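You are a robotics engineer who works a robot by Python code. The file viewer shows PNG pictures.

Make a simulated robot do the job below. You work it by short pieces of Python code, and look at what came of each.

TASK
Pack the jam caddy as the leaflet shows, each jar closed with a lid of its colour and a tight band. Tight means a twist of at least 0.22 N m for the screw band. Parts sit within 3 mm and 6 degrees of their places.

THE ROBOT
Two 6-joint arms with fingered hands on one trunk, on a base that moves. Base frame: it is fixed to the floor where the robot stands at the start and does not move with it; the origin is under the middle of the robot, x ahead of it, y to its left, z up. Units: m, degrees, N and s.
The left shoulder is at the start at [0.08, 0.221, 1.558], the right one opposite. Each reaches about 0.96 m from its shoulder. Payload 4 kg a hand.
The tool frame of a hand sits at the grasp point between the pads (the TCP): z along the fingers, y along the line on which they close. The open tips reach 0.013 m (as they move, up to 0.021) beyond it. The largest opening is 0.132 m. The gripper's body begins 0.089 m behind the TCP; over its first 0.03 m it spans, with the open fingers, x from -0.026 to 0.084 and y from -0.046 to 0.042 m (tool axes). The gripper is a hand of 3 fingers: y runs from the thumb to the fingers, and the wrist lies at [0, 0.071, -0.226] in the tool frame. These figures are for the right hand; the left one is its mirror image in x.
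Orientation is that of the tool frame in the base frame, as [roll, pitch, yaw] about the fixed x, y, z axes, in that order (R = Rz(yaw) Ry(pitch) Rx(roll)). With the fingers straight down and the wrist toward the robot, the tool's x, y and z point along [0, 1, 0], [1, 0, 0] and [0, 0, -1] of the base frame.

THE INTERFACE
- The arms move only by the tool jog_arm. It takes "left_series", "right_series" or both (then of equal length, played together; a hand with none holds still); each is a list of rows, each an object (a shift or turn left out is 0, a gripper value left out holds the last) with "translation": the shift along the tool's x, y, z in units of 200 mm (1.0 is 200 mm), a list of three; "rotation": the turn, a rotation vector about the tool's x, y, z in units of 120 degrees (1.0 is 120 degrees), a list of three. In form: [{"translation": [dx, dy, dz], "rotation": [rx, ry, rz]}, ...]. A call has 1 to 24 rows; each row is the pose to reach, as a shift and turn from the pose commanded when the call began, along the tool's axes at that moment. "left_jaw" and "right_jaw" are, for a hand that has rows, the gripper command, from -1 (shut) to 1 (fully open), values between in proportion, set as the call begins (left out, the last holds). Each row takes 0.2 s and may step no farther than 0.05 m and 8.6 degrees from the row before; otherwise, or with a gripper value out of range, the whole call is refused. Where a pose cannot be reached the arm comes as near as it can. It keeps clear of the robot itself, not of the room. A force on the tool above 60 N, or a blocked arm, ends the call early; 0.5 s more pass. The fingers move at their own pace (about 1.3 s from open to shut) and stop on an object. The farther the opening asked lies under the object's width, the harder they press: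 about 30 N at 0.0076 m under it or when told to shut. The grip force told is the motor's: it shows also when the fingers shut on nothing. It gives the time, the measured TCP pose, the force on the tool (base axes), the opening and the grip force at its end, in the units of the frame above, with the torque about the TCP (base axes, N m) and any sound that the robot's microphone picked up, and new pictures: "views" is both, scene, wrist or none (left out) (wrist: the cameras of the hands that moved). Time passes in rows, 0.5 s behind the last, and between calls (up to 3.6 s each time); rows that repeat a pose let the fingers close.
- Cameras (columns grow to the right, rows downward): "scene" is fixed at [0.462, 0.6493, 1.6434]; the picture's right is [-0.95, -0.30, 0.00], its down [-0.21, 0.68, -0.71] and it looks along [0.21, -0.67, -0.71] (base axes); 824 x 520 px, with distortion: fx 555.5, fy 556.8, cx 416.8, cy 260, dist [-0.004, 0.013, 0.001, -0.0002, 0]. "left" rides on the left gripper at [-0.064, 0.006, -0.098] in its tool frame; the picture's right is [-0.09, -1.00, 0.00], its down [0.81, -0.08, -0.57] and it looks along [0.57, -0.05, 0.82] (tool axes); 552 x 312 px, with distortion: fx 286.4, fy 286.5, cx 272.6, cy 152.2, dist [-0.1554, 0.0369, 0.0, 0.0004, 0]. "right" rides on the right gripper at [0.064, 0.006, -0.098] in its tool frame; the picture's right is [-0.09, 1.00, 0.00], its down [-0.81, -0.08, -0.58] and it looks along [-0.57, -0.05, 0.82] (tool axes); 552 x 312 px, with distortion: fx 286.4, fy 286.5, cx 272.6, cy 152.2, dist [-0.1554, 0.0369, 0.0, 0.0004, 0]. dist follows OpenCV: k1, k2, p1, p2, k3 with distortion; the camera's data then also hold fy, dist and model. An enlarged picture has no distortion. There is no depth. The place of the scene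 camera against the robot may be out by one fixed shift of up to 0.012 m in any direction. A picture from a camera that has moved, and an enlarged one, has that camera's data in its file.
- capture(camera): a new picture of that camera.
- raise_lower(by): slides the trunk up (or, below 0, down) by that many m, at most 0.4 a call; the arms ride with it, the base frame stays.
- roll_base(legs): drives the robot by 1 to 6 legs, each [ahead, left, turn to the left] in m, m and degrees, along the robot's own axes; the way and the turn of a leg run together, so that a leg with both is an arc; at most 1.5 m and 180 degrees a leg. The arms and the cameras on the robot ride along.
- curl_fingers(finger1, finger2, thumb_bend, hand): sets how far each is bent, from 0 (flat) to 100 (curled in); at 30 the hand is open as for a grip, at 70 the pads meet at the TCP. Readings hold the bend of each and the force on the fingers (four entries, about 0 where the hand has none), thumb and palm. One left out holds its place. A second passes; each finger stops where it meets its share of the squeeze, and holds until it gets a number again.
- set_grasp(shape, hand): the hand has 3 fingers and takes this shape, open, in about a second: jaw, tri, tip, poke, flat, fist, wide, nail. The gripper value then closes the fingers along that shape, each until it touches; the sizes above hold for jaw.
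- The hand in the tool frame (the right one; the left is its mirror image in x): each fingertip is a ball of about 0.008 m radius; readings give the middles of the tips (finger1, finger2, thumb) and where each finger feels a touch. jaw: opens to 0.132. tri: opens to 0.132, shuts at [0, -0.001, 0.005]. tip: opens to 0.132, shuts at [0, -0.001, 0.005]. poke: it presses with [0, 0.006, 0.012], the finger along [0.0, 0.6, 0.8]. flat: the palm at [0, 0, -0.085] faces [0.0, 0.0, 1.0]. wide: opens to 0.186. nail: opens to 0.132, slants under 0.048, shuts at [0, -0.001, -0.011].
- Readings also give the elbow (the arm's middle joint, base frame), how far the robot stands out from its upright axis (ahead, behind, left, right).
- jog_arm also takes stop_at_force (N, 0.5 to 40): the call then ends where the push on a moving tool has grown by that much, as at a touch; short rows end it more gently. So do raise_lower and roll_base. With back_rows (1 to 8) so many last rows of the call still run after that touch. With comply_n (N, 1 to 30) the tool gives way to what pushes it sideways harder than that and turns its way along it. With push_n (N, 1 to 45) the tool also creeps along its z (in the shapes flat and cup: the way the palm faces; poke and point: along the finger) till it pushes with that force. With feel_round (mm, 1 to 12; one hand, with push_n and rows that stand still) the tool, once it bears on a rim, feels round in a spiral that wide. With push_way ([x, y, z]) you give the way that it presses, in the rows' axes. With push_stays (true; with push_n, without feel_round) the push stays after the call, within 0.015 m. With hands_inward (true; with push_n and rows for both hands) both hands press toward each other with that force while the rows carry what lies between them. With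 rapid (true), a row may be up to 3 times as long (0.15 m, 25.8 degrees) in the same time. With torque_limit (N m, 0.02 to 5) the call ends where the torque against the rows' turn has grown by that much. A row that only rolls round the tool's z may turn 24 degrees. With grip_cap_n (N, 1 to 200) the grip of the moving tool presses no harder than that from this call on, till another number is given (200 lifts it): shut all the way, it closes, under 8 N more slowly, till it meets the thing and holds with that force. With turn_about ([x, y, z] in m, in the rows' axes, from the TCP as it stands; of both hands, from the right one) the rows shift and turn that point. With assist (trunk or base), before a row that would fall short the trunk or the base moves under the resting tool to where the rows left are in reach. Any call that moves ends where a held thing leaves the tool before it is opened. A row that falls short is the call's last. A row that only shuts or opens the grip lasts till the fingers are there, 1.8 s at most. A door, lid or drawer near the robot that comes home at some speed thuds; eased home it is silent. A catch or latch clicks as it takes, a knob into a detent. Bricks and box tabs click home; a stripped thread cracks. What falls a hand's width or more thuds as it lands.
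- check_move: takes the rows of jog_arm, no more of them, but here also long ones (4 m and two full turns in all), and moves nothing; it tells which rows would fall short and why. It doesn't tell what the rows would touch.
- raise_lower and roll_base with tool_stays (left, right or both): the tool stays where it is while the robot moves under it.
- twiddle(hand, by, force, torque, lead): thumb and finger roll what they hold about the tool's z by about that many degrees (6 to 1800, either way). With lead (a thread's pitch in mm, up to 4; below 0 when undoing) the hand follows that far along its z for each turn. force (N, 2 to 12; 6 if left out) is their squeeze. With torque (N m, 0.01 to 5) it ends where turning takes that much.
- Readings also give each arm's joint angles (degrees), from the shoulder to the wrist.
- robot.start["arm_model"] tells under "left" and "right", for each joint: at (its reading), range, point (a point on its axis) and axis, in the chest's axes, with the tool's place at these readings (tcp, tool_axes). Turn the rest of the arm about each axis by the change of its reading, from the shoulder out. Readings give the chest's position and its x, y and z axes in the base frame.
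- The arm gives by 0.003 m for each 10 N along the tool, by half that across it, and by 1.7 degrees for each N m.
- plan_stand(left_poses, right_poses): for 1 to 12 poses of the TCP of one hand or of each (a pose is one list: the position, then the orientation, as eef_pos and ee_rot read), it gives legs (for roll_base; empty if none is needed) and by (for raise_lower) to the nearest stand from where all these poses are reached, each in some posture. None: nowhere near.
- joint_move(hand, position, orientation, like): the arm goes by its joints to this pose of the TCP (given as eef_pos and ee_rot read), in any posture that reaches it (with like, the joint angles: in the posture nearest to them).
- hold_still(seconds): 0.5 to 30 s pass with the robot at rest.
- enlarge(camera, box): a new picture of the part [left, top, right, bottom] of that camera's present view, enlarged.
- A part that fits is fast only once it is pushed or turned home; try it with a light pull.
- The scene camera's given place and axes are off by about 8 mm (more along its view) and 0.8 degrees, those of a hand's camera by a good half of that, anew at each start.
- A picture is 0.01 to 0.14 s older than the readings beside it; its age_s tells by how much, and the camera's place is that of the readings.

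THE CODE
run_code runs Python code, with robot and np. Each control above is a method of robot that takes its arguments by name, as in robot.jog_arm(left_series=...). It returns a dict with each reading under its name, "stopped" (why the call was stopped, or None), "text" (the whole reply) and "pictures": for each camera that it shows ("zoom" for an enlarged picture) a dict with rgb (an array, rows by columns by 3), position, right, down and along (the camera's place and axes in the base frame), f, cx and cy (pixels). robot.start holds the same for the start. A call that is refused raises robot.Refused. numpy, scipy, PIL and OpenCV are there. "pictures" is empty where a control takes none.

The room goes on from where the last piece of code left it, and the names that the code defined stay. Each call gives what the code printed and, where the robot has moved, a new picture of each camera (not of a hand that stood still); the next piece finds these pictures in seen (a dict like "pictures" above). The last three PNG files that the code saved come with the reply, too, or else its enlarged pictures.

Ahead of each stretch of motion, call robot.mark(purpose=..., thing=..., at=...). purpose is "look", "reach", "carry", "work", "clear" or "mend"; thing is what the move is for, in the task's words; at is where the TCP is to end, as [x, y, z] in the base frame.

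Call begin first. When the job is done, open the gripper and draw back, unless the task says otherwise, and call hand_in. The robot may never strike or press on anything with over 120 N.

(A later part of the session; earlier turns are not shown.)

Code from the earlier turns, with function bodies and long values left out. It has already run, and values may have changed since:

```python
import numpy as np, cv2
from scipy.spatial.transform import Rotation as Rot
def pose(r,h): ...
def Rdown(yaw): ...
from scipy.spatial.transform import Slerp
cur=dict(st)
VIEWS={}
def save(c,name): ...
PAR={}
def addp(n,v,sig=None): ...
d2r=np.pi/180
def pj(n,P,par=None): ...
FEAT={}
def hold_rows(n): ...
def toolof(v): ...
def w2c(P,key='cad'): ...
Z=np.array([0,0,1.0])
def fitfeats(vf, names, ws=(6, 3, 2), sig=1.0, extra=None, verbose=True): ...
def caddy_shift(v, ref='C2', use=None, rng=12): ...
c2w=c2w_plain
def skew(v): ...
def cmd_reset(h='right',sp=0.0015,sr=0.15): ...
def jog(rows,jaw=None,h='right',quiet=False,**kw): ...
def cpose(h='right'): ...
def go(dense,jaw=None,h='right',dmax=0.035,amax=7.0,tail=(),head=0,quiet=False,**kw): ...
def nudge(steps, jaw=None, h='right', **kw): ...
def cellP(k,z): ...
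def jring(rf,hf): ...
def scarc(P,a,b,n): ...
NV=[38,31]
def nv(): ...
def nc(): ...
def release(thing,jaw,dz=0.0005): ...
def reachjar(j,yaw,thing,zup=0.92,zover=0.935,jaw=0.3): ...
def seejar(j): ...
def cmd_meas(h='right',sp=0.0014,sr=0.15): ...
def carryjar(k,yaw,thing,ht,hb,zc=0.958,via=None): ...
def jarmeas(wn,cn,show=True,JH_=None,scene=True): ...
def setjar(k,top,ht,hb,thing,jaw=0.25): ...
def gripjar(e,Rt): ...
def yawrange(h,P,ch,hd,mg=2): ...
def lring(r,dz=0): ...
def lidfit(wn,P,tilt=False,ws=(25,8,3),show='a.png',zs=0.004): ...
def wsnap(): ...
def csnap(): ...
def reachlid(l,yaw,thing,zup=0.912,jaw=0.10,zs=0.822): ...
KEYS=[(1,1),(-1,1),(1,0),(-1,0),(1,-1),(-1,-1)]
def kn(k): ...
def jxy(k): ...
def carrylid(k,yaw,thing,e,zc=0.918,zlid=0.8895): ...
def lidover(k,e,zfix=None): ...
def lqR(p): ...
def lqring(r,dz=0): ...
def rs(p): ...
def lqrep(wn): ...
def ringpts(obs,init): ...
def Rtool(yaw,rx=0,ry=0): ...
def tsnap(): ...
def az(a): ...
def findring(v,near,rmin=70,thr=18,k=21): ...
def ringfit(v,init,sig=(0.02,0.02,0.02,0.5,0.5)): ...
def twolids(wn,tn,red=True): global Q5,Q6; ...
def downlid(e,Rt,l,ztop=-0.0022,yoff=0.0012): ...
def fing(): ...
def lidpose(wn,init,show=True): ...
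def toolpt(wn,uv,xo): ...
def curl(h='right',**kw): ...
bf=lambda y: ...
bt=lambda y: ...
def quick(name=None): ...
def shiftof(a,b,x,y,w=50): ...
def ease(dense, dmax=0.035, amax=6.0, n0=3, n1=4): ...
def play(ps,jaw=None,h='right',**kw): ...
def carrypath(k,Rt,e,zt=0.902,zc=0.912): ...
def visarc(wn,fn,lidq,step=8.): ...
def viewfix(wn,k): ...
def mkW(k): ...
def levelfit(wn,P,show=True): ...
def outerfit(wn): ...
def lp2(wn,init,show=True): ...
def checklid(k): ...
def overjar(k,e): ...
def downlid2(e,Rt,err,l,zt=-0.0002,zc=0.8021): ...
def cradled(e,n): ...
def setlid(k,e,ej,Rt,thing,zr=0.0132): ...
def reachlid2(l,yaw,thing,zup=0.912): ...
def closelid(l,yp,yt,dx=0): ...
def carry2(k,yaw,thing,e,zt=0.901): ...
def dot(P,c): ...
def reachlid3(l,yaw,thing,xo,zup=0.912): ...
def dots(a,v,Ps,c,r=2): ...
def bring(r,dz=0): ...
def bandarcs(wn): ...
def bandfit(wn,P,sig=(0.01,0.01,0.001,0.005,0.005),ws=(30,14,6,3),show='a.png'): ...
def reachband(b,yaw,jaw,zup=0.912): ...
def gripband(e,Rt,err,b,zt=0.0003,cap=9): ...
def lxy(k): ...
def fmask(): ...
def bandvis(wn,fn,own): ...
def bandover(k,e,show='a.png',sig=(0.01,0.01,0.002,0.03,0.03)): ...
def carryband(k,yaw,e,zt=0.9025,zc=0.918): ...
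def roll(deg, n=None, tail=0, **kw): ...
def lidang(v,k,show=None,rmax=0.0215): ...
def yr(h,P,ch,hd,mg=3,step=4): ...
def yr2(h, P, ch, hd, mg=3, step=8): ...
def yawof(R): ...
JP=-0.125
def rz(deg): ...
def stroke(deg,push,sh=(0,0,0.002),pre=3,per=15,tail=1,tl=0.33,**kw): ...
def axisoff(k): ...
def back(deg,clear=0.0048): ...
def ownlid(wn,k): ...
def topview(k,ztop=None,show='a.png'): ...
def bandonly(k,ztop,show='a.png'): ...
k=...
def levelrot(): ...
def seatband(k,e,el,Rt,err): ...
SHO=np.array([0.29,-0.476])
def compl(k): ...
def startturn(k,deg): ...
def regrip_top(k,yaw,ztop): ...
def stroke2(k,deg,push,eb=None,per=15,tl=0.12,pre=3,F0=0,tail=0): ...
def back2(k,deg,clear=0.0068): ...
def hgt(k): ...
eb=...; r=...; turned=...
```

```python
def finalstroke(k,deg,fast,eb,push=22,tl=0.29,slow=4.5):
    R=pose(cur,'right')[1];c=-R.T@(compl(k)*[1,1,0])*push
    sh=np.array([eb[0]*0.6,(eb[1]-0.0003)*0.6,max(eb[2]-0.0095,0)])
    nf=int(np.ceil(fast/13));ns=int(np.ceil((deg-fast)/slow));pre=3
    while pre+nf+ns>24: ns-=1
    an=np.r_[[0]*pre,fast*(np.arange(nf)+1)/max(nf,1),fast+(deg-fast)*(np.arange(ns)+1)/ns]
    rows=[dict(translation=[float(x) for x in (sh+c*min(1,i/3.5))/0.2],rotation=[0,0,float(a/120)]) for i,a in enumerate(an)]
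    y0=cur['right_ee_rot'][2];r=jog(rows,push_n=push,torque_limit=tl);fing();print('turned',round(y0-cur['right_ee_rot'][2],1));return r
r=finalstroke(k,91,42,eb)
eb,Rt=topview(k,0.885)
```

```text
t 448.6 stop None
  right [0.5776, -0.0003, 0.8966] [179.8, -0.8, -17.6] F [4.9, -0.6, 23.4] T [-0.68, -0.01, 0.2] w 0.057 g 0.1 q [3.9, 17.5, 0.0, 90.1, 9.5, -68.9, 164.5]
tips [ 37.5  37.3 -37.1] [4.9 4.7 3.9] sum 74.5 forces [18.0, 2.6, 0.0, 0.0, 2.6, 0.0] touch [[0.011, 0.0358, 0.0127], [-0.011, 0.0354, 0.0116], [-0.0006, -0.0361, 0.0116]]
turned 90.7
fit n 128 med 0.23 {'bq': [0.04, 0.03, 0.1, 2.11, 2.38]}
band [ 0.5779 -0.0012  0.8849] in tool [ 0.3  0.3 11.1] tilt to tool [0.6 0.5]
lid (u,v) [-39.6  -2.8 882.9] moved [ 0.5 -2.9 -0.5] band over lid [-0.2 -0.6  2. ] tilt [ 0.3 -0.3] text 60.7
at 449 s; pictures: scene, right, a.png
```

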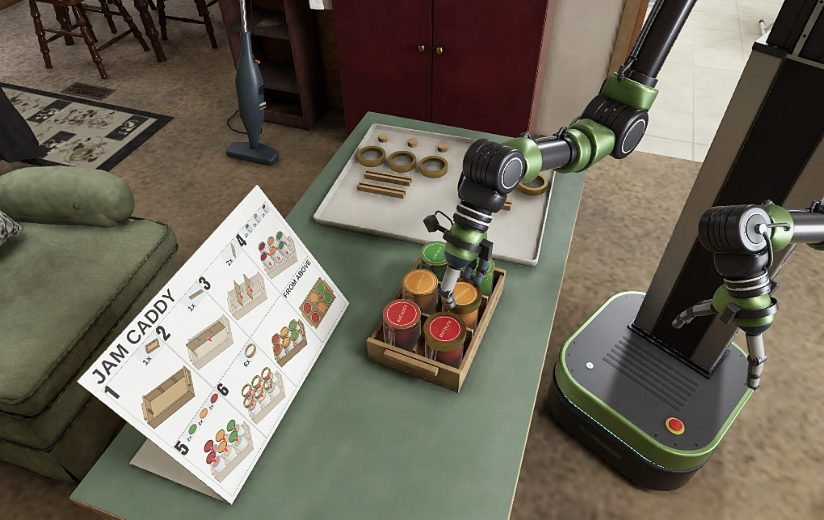

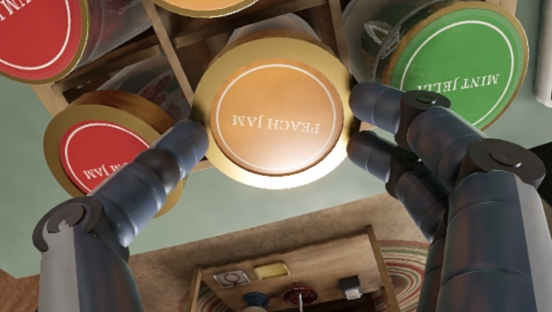

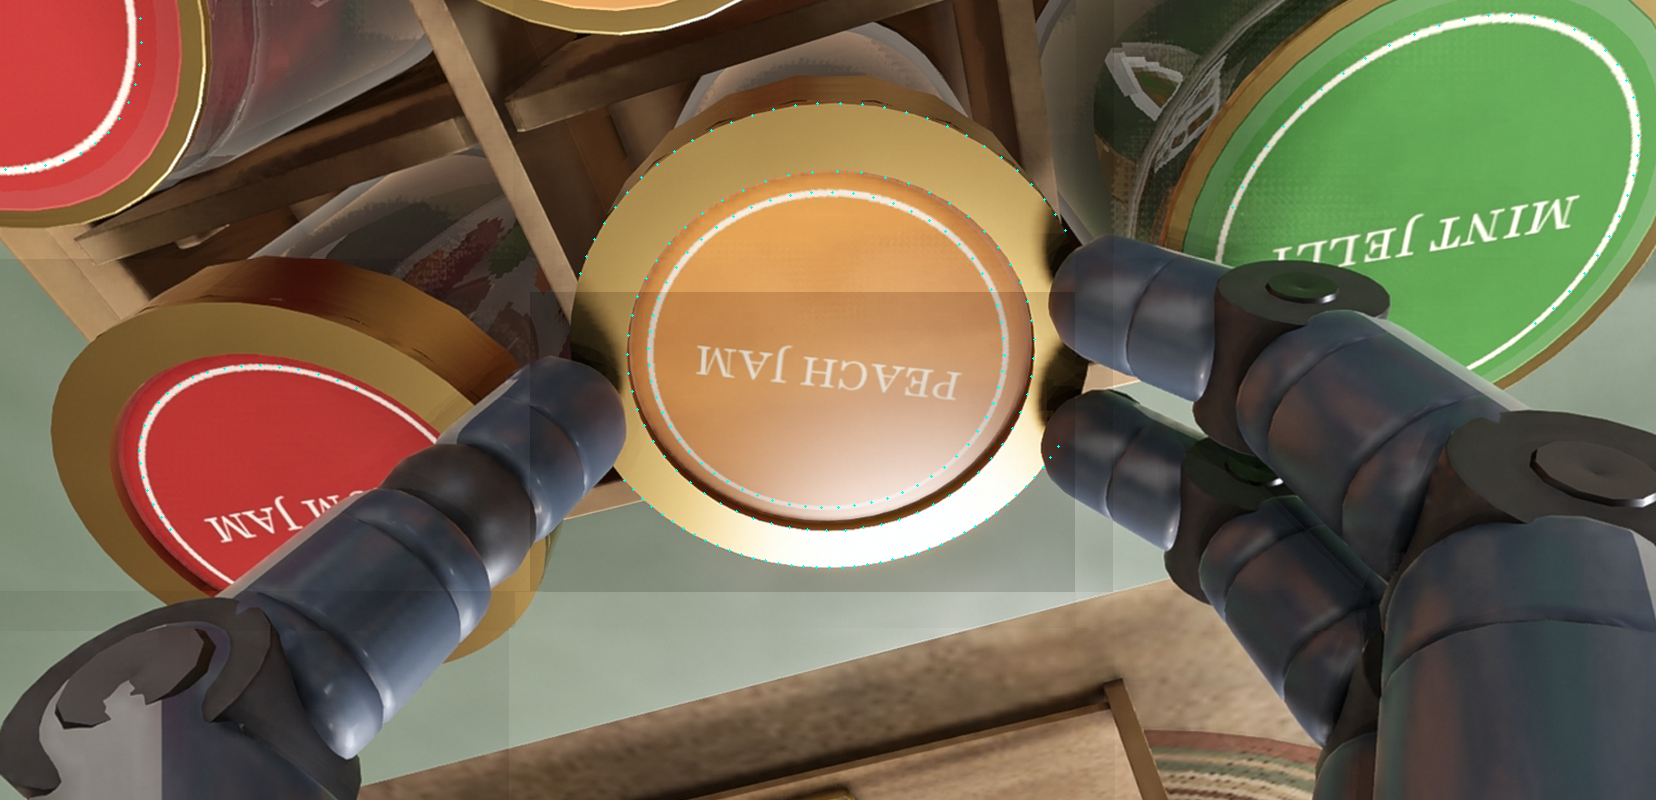

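```python
def to_side(k,yaw,purpose='work',jaw=0.16):
    P0,R0=pose(cur,'right');cmd_reset();Fz=max(cur['right_force'][2],0);c=compl(k)*Fz
    robot.mark(purpose=purpose,thing='screw band',at=[float(x) for x in np.r_[PAR['bq'][:2],0.8845]])
    nu=max(1,int(np.ceil(Fz/8)))
    nudge([c*(i+1)/nu for i in range(nu)]+[c+Z*0.004,c+Z*0.006])
    cmd_reset();P0,R0=cpose()
    Rt=Rdown(yaw);Pt=np.r_[PAR['bq'][:2]-(Rt@np.array([0,0.001,0]))[:2],0.9025]
    sl=Slerp([0,1],Rot.from_matrix(np.array([R0,Rt])));n=max(2,int(np.ceil(abs(yaw-yawof(R0))/8.0)))
    play([(P0+(Pt-P0)*(i+1)/n,sl((i+1)/n).as_matrix()) for i in range(n)],jaw=jaw);fing()
    return topview(k,0.8849)
def sidegrip(k,eb,Rt):
    err=cpose()[0]-toolof('WR%d'%NV[0])[0]
    d=Rt@(eb-np.array([0,0.001,-0.0005]))-0.5*err;dz=-d[2];d[2]=0;d*=0.7;print(np.round(d*1000,1),round(dz*1000,1))
    r=nudge([d-Z*dz*f for f in (0.2,0.45,0.7,0.9,1)],stop_at_force=3)
    if r['stopped']: return None,None
    jog(hold_rows(1),jaw=-1,grip_cap_n=25);fing()
    return topview(k,0.8849)
eb,Rt=to_side(k,44,'mend')
```

```text
t 450.2 stop None
  right [0.5763, 0.0034, 0.9022] [-179.8, 0.1, -17.8] F [0.4, 0.0, 0.8] T [0.02, 0.0, -0.02] w 0.0579 g 0.1 q [4.0, 17.5, 0.0, 91.2, 10.1, -69.7, 165.2]
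t 452.3 stop None
  right [0.5787, -0.0014, 0.9018] [-180.0, 0.0, 43.9] F [-0.6, -1.0, 1.2] T [-0.02, -0.01, 0.01] w 0.0763 g 0.1 q [9.6, 25.8, 0.0, 78.8, 39.8, -96.1, 105.4]
tips [ 45.9  45.6 -46.3] [5.4 4.4 3.6] sum 92.1 forces [0.0, 0.0, 0.0, 0.0, 0.0, 0.0] touch 
fit n 130 med 0.26 {'bq': [0.04, 0.03, 0.11, 2.53, 2.38]}
band [ 0.578  -0.0009  0.8852] in tool [ 0.3 -0.  17. ] tilt to tool [ 0.1 -0.1]
lid (u,v) [-39.9  -3.2 882.8] moved [-0.3 -0.3 -0.2] band over lid [0.3 0.  2.4] tilt [0.1 0. ] text 58.5
at 452 s; pictures: scene, right, a.png
```

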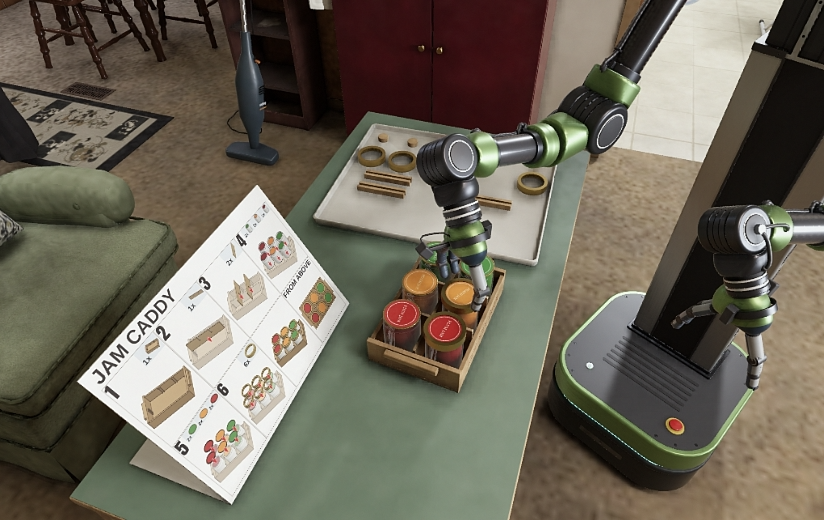

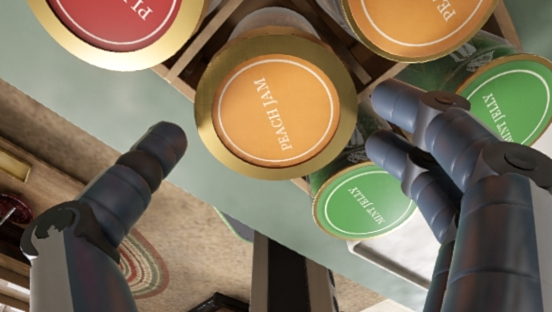

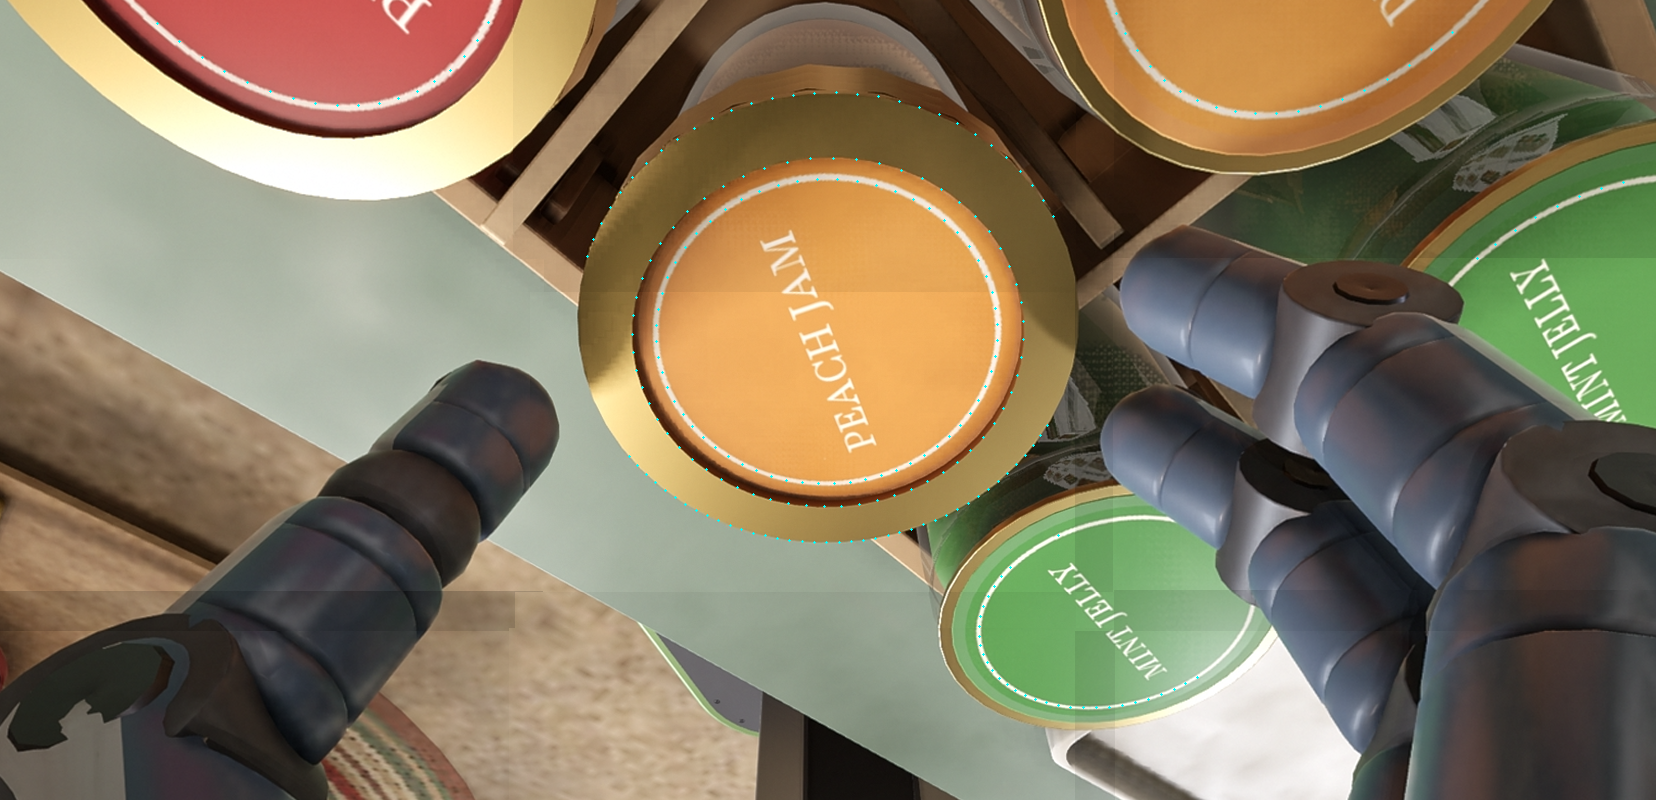

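```python
def tighten(k,deg,push=21,per=2.0,tl=0.5):
    R=pose(cur,'right')[1];c=-(compl(k)*[1,1,0])*push;d=np.r_[cellP(k,0)[:2]-PAR['bq'][:2],0];print('guide',np.round(d*1000,1))
    P0,_=cpose();robot.mark(purpose='work',thing='screw band',at=[float(x) for x in P0+d])
    n=int(np.ceil(deg/per));pre=3
    rows=[dict(translation=[float(x) for x in R.T@(c*min(1,(i+0.5)/3.5)+d*np.clip((i+1-pre)/n,0,1)-Z*0.002)/0.2],rotation=[0,0,float(deg*np.clip(i+1-pre,0,n)/n/120)]) for i in range(pre+n+1)]
    r=jog(rows,push_n=push,torque_limit=tl);fing();return r
eb,Rt=sidegrip(k,eb,Rt)
if eb is not None:
    r=tighten(k,10)
    eb,Rt=topview(k,0.8849)
```

```text
[-0.1  0.4  0. ] 17.6
t 453.8 stop None
  right [0.5782, -0.0009, 0.8843] [-180.0, 0.2, 43.7] F [0.9, 0.0, -0.7] T [-0.01, 0.01, -0.03] w 0.0763 g 0.0 q [9.5, 25.6, 0.0, 76.1, 39.6, -93.8, 103.7]
t 454.8 stop None
  right [0.578, -0.0005, 0.8838] [179.9, 0.2, 43.7] F [-0.8, -0.5, -0.6] T [-0.05, -0.03, -0.04] w 0.0649 g 24.8 q [9.5, 25.6, 0.0, 76.0, 39.6, -93.8, 103.7]
tips [ 40.8  40.9 -40.3] [5.1 4.  5. ] sum 81.2 forces [12.2, 12.8, 0.1, 0.0, 25.1, 0.0] touch [[0.0098, 0.0367, 0.0053], [-0.01, 0.0374, 0.0051], [-0.0003, -0.0353, 0.004]]
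fit n 128 med 0.26 {'bq': [0.03, 0.03, 0.08, 1.87, 1.84]}
band [ 0.5785 -0.0014  0.885 ] in tool [-0.   1.5 -1.6] tilt to tool [ 0.3 -0.4]
lid (u,v) [-38.8  -3.1 883.4] moved [1.1 0.  0.7] band over lid [-0.3 -0.5  1.6] tilt [0.3 0. ] text 58.0
guide [-1.8  3.8  0. ]
t 457.6 stop None
  right [0.5754, 0.0012, 0.8813] [179.5, -0.6, 34.6] F [1.0, -2.9, 19.4] T [-0.2, -0.14, 0.31] w 0.0647 g 24.9 q [8.8, 23.6, 0.0, 78.6, 37.2, -87.7, 111.3]
tips [ 42.4  41.8 -40.1] [4.6 5.2 3.9] sum 82.2 forces [15.6, 14.8, 0.1, 0.0, 26.3, 0.0] touch [[0.0105, 0.0375, 0.0054], [-0.0106, 0.0372, 0.0053], [0.001, -0.0339, 0.0027]]
fit n 127 med 0.29 {'bq': [0.03, 0.03, 0.08, 1.8, 1.88]}
band [ 0.5769 -0.0016  0.8847] in tool [ 0.   2.5 -3.6] tilt to tool [0.4 0.4]
lid (u,v) [-40.3  -3.6 883.3] moved [-1.5 -0.3 -0.2] band over lid [-0.4 -0.4  1.5] tilt [ 0.  -0.1] text 50.5
at 458 s; pictures: scene, right, a.png
```

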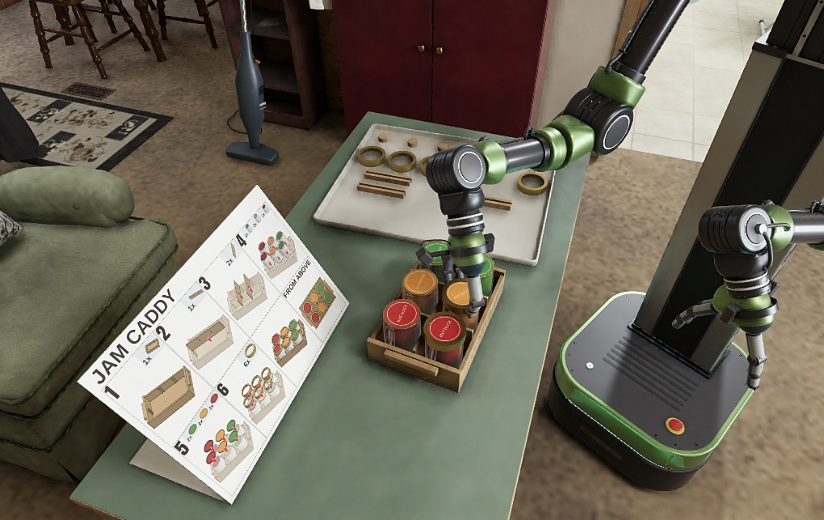

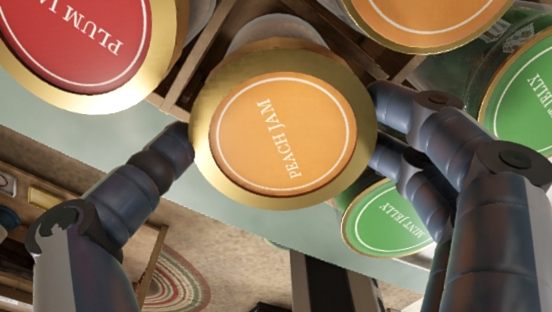

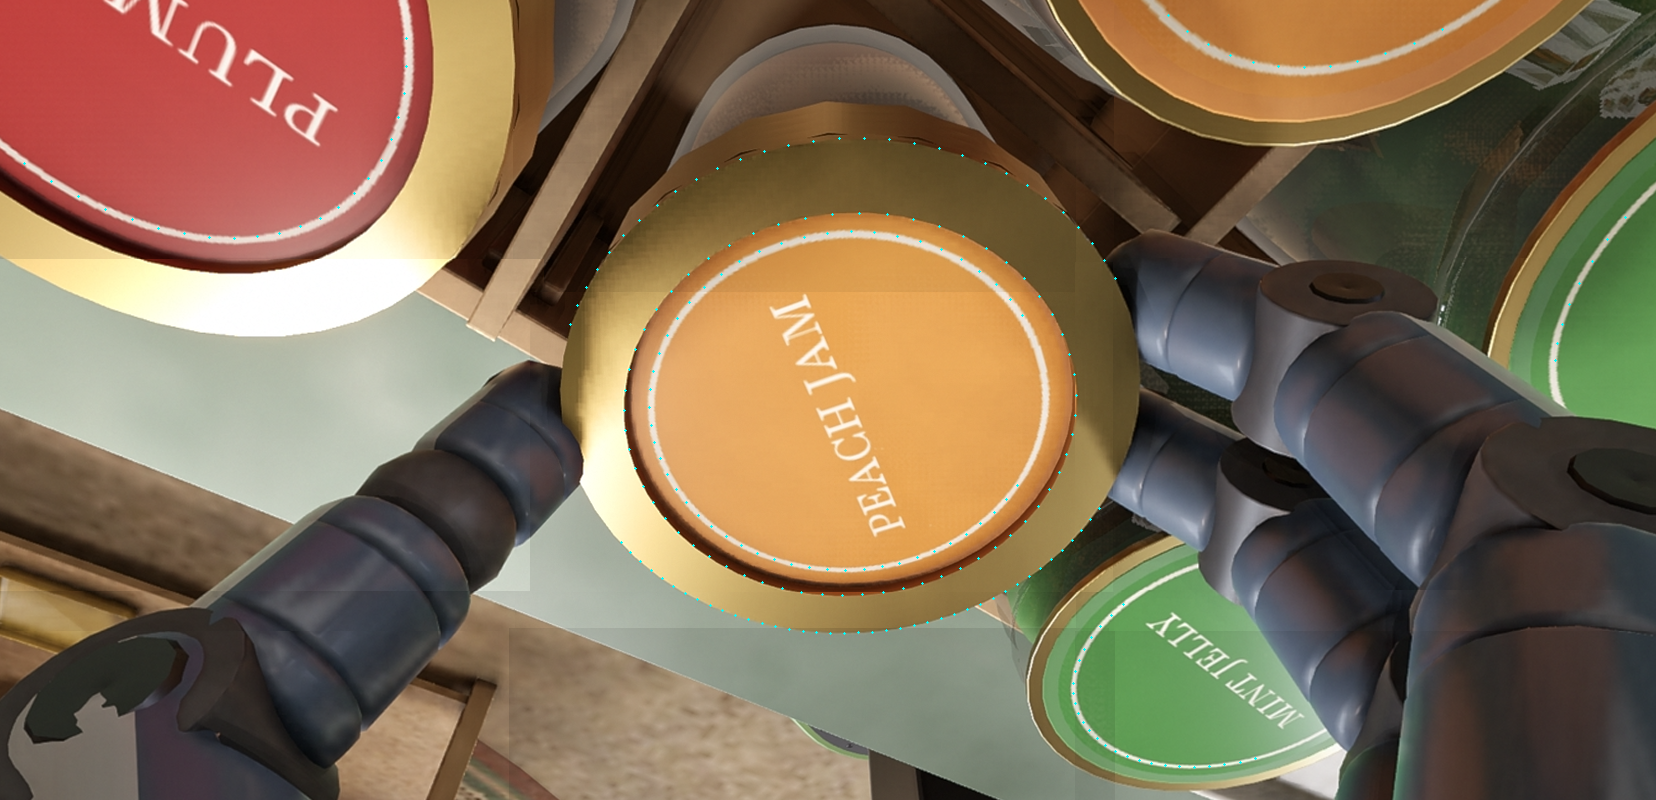

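```python
def unload_lift(k,eb,extra=np.zeros(3)):
    Fz=max(cur['right_force'][2],0);c=compl(k)*Fz;P0,_=cpose()
    robot.mark(purpose='mend',thing='jar',at=[float(x) for x in np.r_[cellP(k,0)[:2],0.886]])
    nudge([c/3,c*2/3,c,c+Z*0.003+extra*0.5,c+Z*0.0052+extra]);cmd_reset()
    return bandonly(k,eb+[0,0,0.002])
eb,Rt=unload_lift(k,eb)
```

```text
t 458.8 stop None
  right [0.5758, 0.0038, 0.8844] [179.6, 0.0, 33.9] F [0.9, -0.5, -3.4] T [0.02, -0.03, 0.02] w 0.0648 g 25.4 q [8.6, 23.7, 0.0, 78.9, 37.1, -88.0, 112.5]
fit n 129 med 0.3 {'bq': [0.04, 0.03, 0.08, 1.84, 1.96]}
band [0.577  0.0015 0.886 ] in tool [ 0.   2.3 -2. ] tilt to tool [ 0.5 -0. ]
band (u,v,z) [-40.6  -0.9 885.4] tilt [0.1 0. ]
at 459 s; pictures: scene, a.png
```

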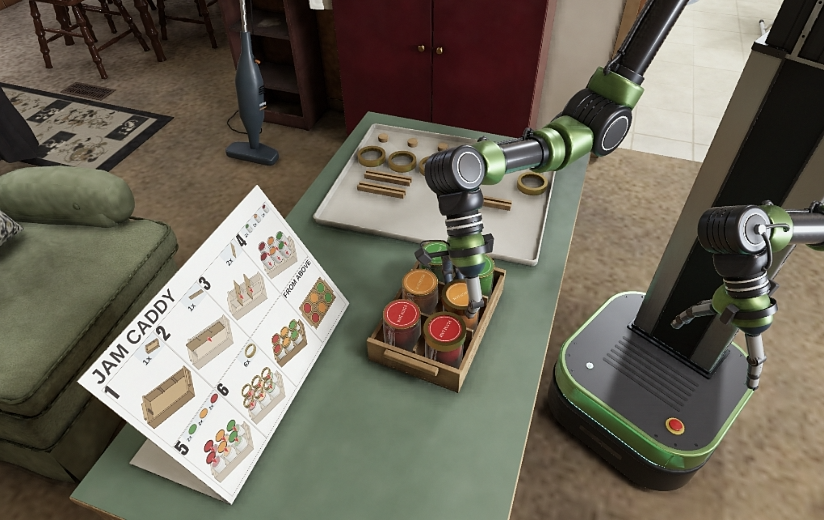

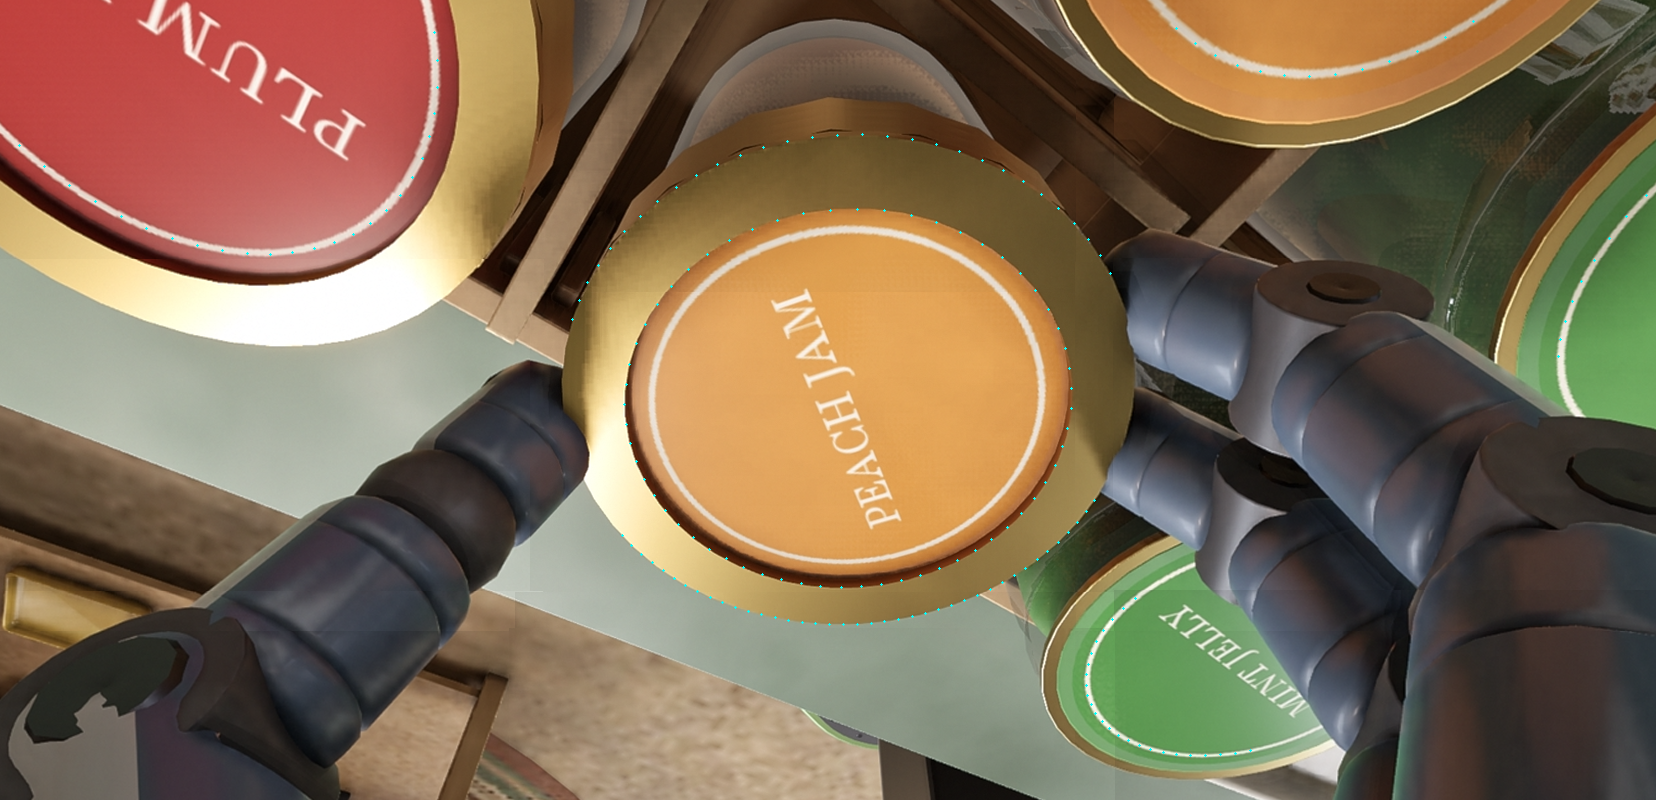

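```python
def setdown_release(k,dz,d=np.zeros(3)):
    if dz>0: nudge([d-Z*dz*0.6,d-Z*dz],stop_at_force=5)
    P0,_=cpose();robot.mark(purpose='clear',thing='screw band',at=[float(x) for x in P0+Z*0.03])
    nudge([Z*0.0],jaw=0.15,grip_cap_n=9);fing()
    PAR['w'+kn(k)]=np.r_[PAR['bq'][:2],0.883]
    return topview(k,0.8848)
eb,Rt=setdown_release(k,0.0028)
```

```text
t 459.6 stop None
  right [0.576, 0.0033, 0.8846] [179.8, -0.1, 33.8] F [-0.1, -0.5, 0.2] T [0.01, 0.0, -0.03] w 0.065 g 24.9 q [8.7, 23.6, 0.0, 79.0, 37.3, -87.9, 112.4]
t 460.7 stop None
  right [0.5752, 0.0019, 0.8842] [179.8, -0.1, 33.8] F [-0.5, -0.5, -0.7] T [0.03, 0.03, -0.01] w 0.0738 g 0.0 q [8.8, 23.6, 0.0, 79.1, 37.3, -88.0, 112.3]
tips [ 45.6  45.4 -46.7] [4.6 5.1 4. ] sum 92.2 forces [0.0, 0.0, 0.0, 0.0, 0.0, 0.1] touch 
fit n 129 med 0.32 {'bq': [0.04, 0.03, 0.08, 1.84, 1.9]}
band [0.5764 0.0005 0.8851] in tool [-0.4  1.4 -1.5] tilt to tool [ 0.3 -0.2]
lid (u,v) [-41.1  -1.5 883.5] moved [-0.5 -0.5  0.5] band over lid [-0.3 -0.4  1.6] tilt [ 0.3 -0.2] text 48.7
at 461 s; pictures: scene, right, a.png
```

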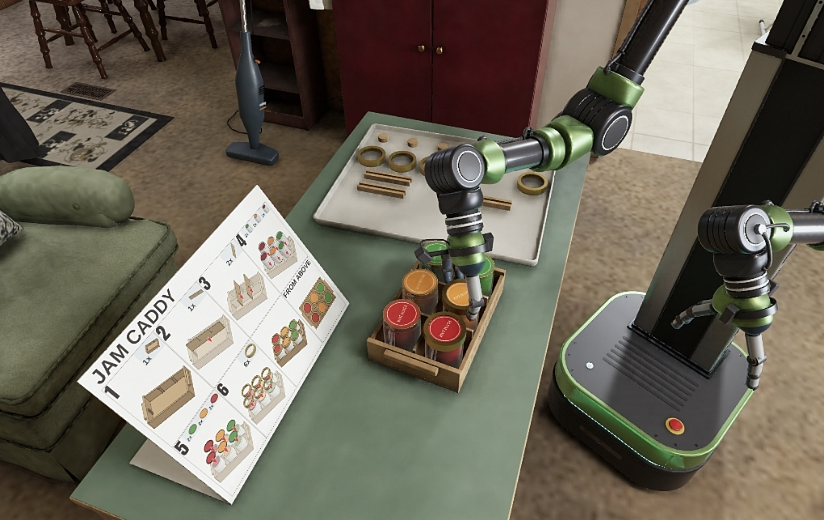

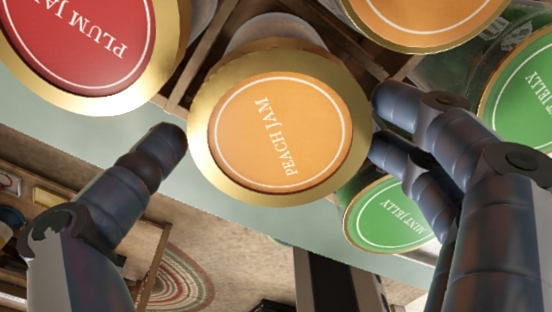

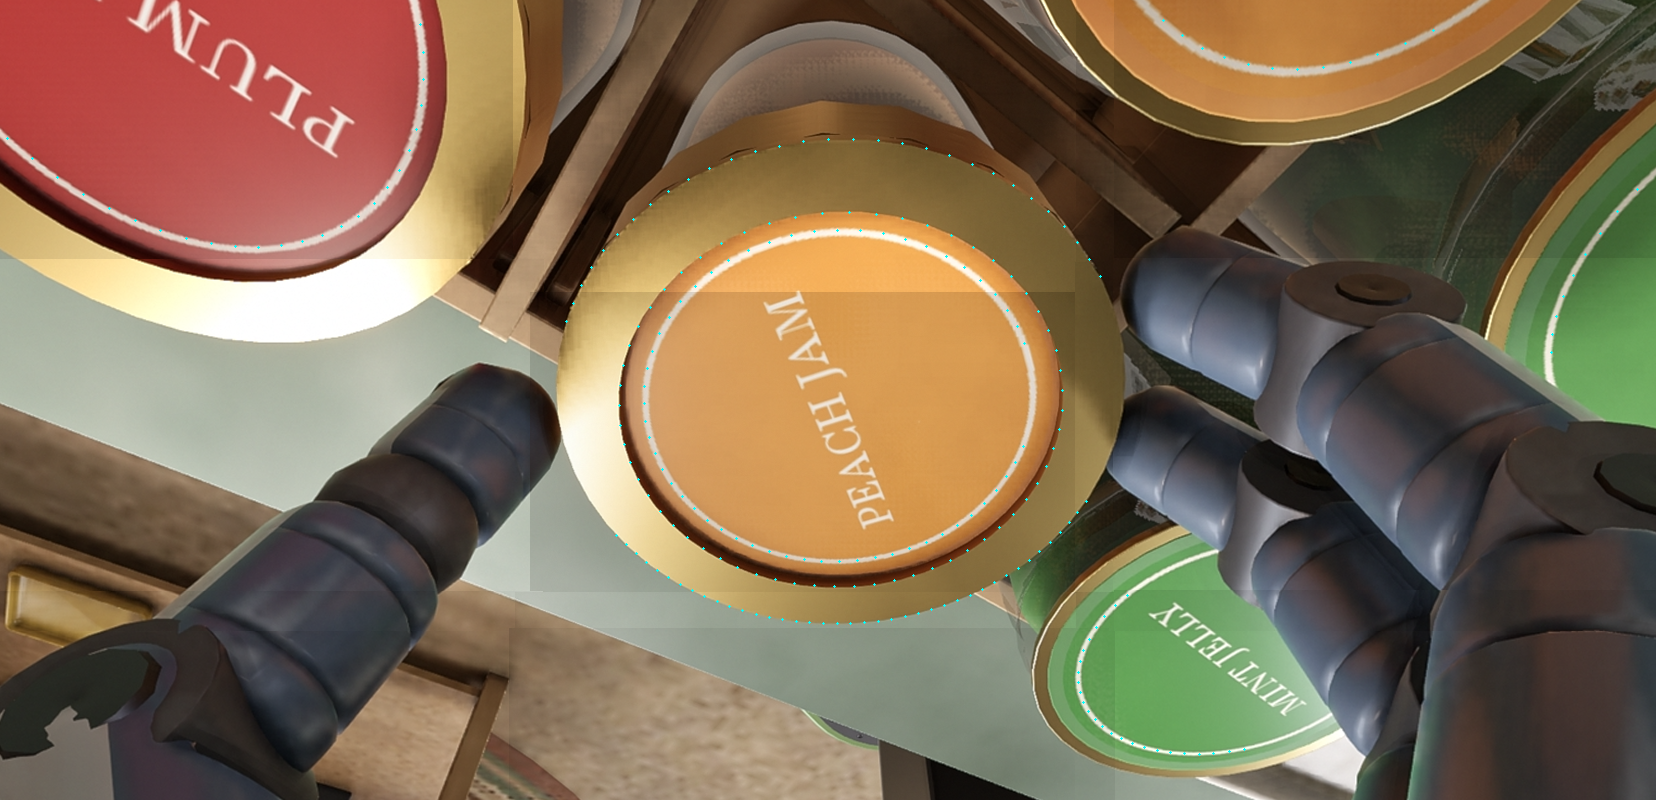

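```python
def shiftof(A,B,box,rng):
    x0,y0,x1,y1=box;g=lambda I:cv2.cvtColor(I,cv2.COLOR_RGB2GRAY).astype(np.float32)
    X0,Y0=max(x0-rng,0),max(y0-rng,0)
    r=cv2.matchTemplate(g(B[Y0:y1+rng,X0:x1+rng]),g(A[y0:y1,x0:x1]),cv2.TM_CCOEFF_NORMED)
    j,i=np.unravel_index(r.argmax(),r.shape)
    sub=lambda a,b,c:0.5*(a-c)/(a-2*b+c)
    di=sub(*r[j,i-1:i+2]) if 0<i<r.shape[1]-1 else 0;dj=sub(*r[j-1:j+2,i]) if 0<j<r.shape[0]-1 else 0
    return np.array([X0+i+di-x0,Y0+j+dj-y0]),r.max()
def scenecheck(show='b.png',keys=None):
    cn=csnap();c0=PAR['cad'].copy();caddy_shift(cn,rng=20);print('caddy moved',np.round((PAR['cad']-c0)*[1000,1000,1/d2r],2))
    out={};fs={}
    for k2 in keys or KEYS:
        addp('lq',np.r_[PAR['w'+kn(k2)][:2],0.883,0,0],(0.004,0.004,0.00001,0.0001,0.0001))
        f={'Qw':scarc(PAR['lq'][:3],0,354,60)}
        try: OB=fitfeats({cn:f},['lq'],ws=(8,4,2),sig=1.0,verbose=False)
        except Exception as ex: print(k2,'no fit');continue
        out[k2]=PAR['lq'][:3].copy();fs[k2]=pj(cn,FEAT['Qw'][0](PAR,f['Qw']))
        print(k2,'n',len(OB[cn,'Qw'][0]),'lid off place (u,v)',np.round((w2c(PAR['lq'][:3])-w2c(cellP(k2,0.883)))[:2]*1000,1),'hand cam',np.round((w2c(PAR['w'+kn(k2)])-w2c(cellP(k2,0.883)))[:2]*1000,1))
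    a=VIEWS[cn]['rgb'].copy()
    for uv in fs.values():
        for q in uv: cv2.circle(a,(int(round(q[0])),int(round(q[1]))),1,(0,255,255),-1)
    if show: save(a,show)
    return cn,out
cadk=PAR['cad'].copy();cn,out=scenecheck();PAR['cad']=cadk
wn='WR%d'%NV[0];a=VIEWS[wn]['rgb'].copy()
L=lambda u0,v0,u1,v1,z:[c2w(u0+(u1-u0)*s,v0+(v1-v0)*s,z) for s in np.linspace(0,1,40)]
for uu in (-0.0024,0.0024): dots(a,wn,L(uu,-0.06,uu,0.06,0.848),(0,255,255),1)
for vv in (0.0412,-0.0412):
    for s in (-0.0026,0.0026): dots(a,wn,L(-0.08,vv+s,0.0,vv+s,0.848),(0,255,255),1)
for uu in (-0.0877,-0.0808): dots(a,wn,L(uu,-0.06,uu,0.08,0.833),(255,255,0),1)
save(a[:600,300:1500],'a.png')
```

```text
caddy 6 [1.5349 0.5178 0.0376] 0.42
caddy moved [-0.29  0.25 -0.08]
(1, 1) n 60 lid off place (u,v) [-0.5 -1.2] hand cam [-0.4 -2.1]
(-1, 1) n 60 lid off place (u,v) [ 0.4 -0.3] hand cam [ 1.1 -0.7]
(1, 0) n 60 lid off place (u,v) [-0.2 -0.3] hand cam [ 0.3 -0.6]
(-1, 0) n 40 lid off place (u,v) [-0.1 -1.6] hand cam [ 0.4 -1.8]
(1, -1) n 37 lid off place (u,v) [-1.   0.4] hand cam [-0.5  0.3]
(-1, -1) n 32 lid off place (u,v) [-0.4 -0.2] hand cam [-0.2 -0.4]
at 461 s; pictures: b.png, a.png
```

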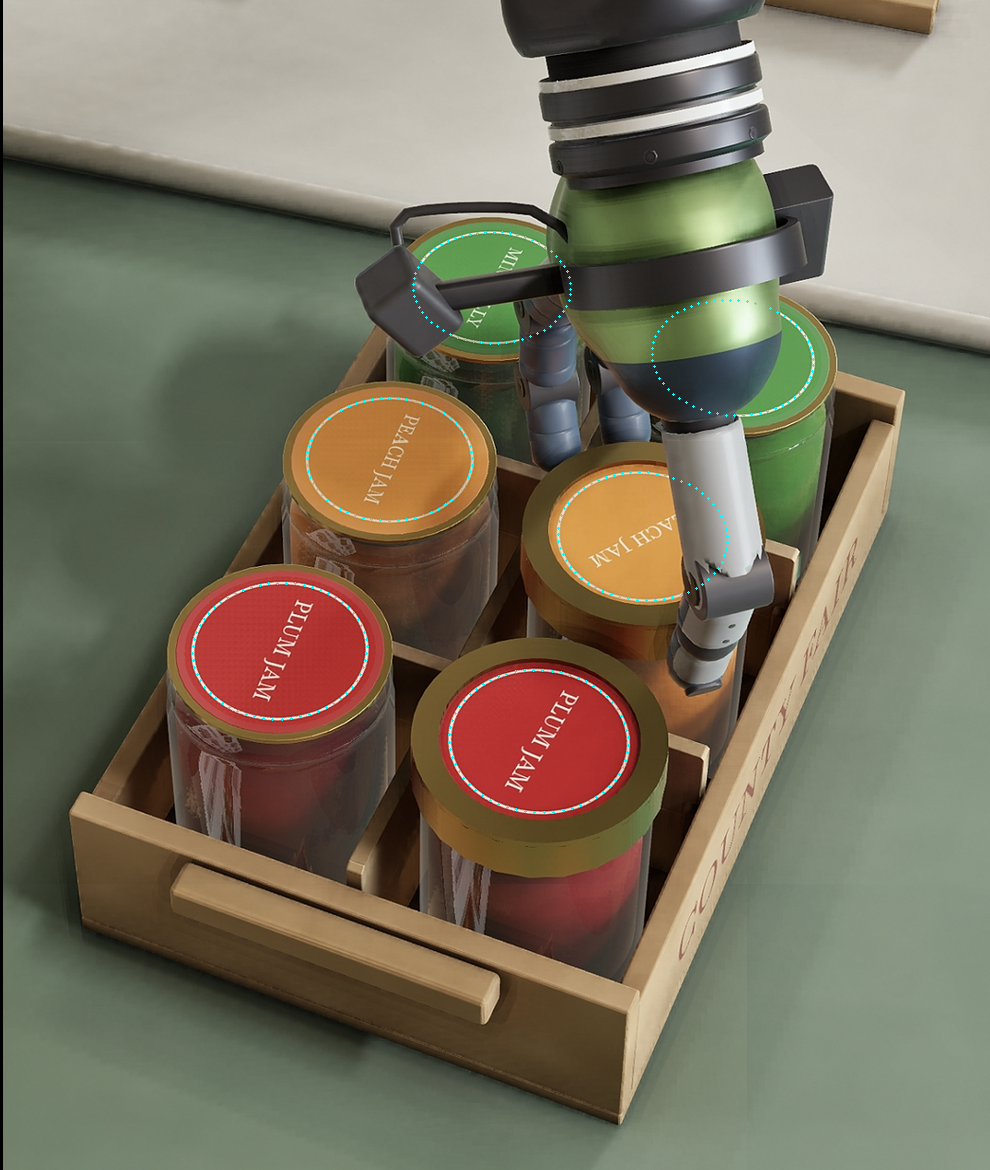

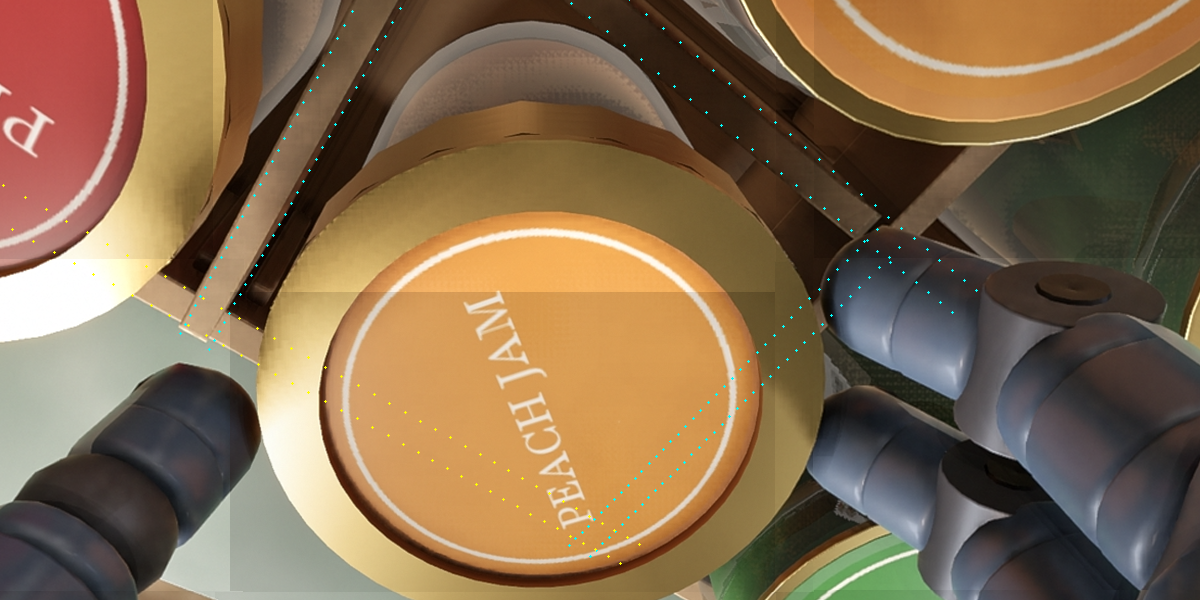

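```python
d=np.r_[cellP(k,0)[:2]-PAR['bq'][:2],0]*0.9;print(np.round(d*1000,1))
P0,_=cpose();robot.mark(purpose='mend',thing='orange jar',at=[float(x) for x in P0+d])
nudge([Z*0.0],jaw=-1,grip_cap_n=25)
nudge([Z*0.003,Z*0.005+d*0.5,Z*0.005+d,Z*0.002+d,d-Z*0.0005])
eb,Rt=bandonly(k,eb,show=None)
eb,Rt=setdown_release(k,0)
```

```text
[0.3 1.8 0. ]
t 461.7 stop None
  right [0.5754, 0.0035, 0.8825] [179.6, 0.0, 34.0] F [0.2, 0.1, 0.6] T [-0.08, -0.04, 0.03] w 0.065 g 24.9 q [8.8, 23.6, 0.0, 79.0, 37.2, -88.0, 112.3]
t 463.2 stop None
  right [0.5764, 0.0052, 0.8823] [179.7, -0.1, 33.9] F [-0.1, -0.7, 0.2] T [-0.06, -0.04, 0.03] w 0.065 g 25.3 q [8.6, 24.0, 0.0, 78.4, 37.2, -87.7, 112.3]
fit n 129 med 0.33 {'bq': [0.04, 0.03, 0.08, 1.86, 1.96]}
band [0.5765 0.0029 0.8848] in tool [-0.3  1.8 -2.1] tilt to tool [ 0.4 -0.1]
band (u,v,z) [-41.2   0.5 884.9] tilt [ 0.2 -0.1]
t 464.2 stop None
  right [0.5764, 0.0057, 0.8826] [179.8, -0.1, 33.9] F [1.1, -0.6, 0.0] T [0.0, 0.01, -0.02] w 0.0741 g 0.0 q [8.6, 24.0, 0.0, 78.4, 37.3, -87.7, 112.3]
tips [ 46.   46.4 -46.2] [4.  4.6 3.3] sum 92.4 forces [0.0, 0.0, 0.0, 0.1, 0.1, 0.1] touch 
fit n 127 med 0.26 {'bq': [0.04, 0.03, 0.08, 1.84, 1.9]}
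band [0.5768 0.003  0.885 ] in tool [-0.4  2.2 -1.9] tilt to tool [ 0.4 -0.1]
lid (u,v) [-40.9   1.  883.4] moved [0.3 0.5 0.4] band over lid [-0.3 -0.5  1.6] tilt [ 0.2 -0. ] text 48.4
at 464 s; pictures: scene, right, a.png
```

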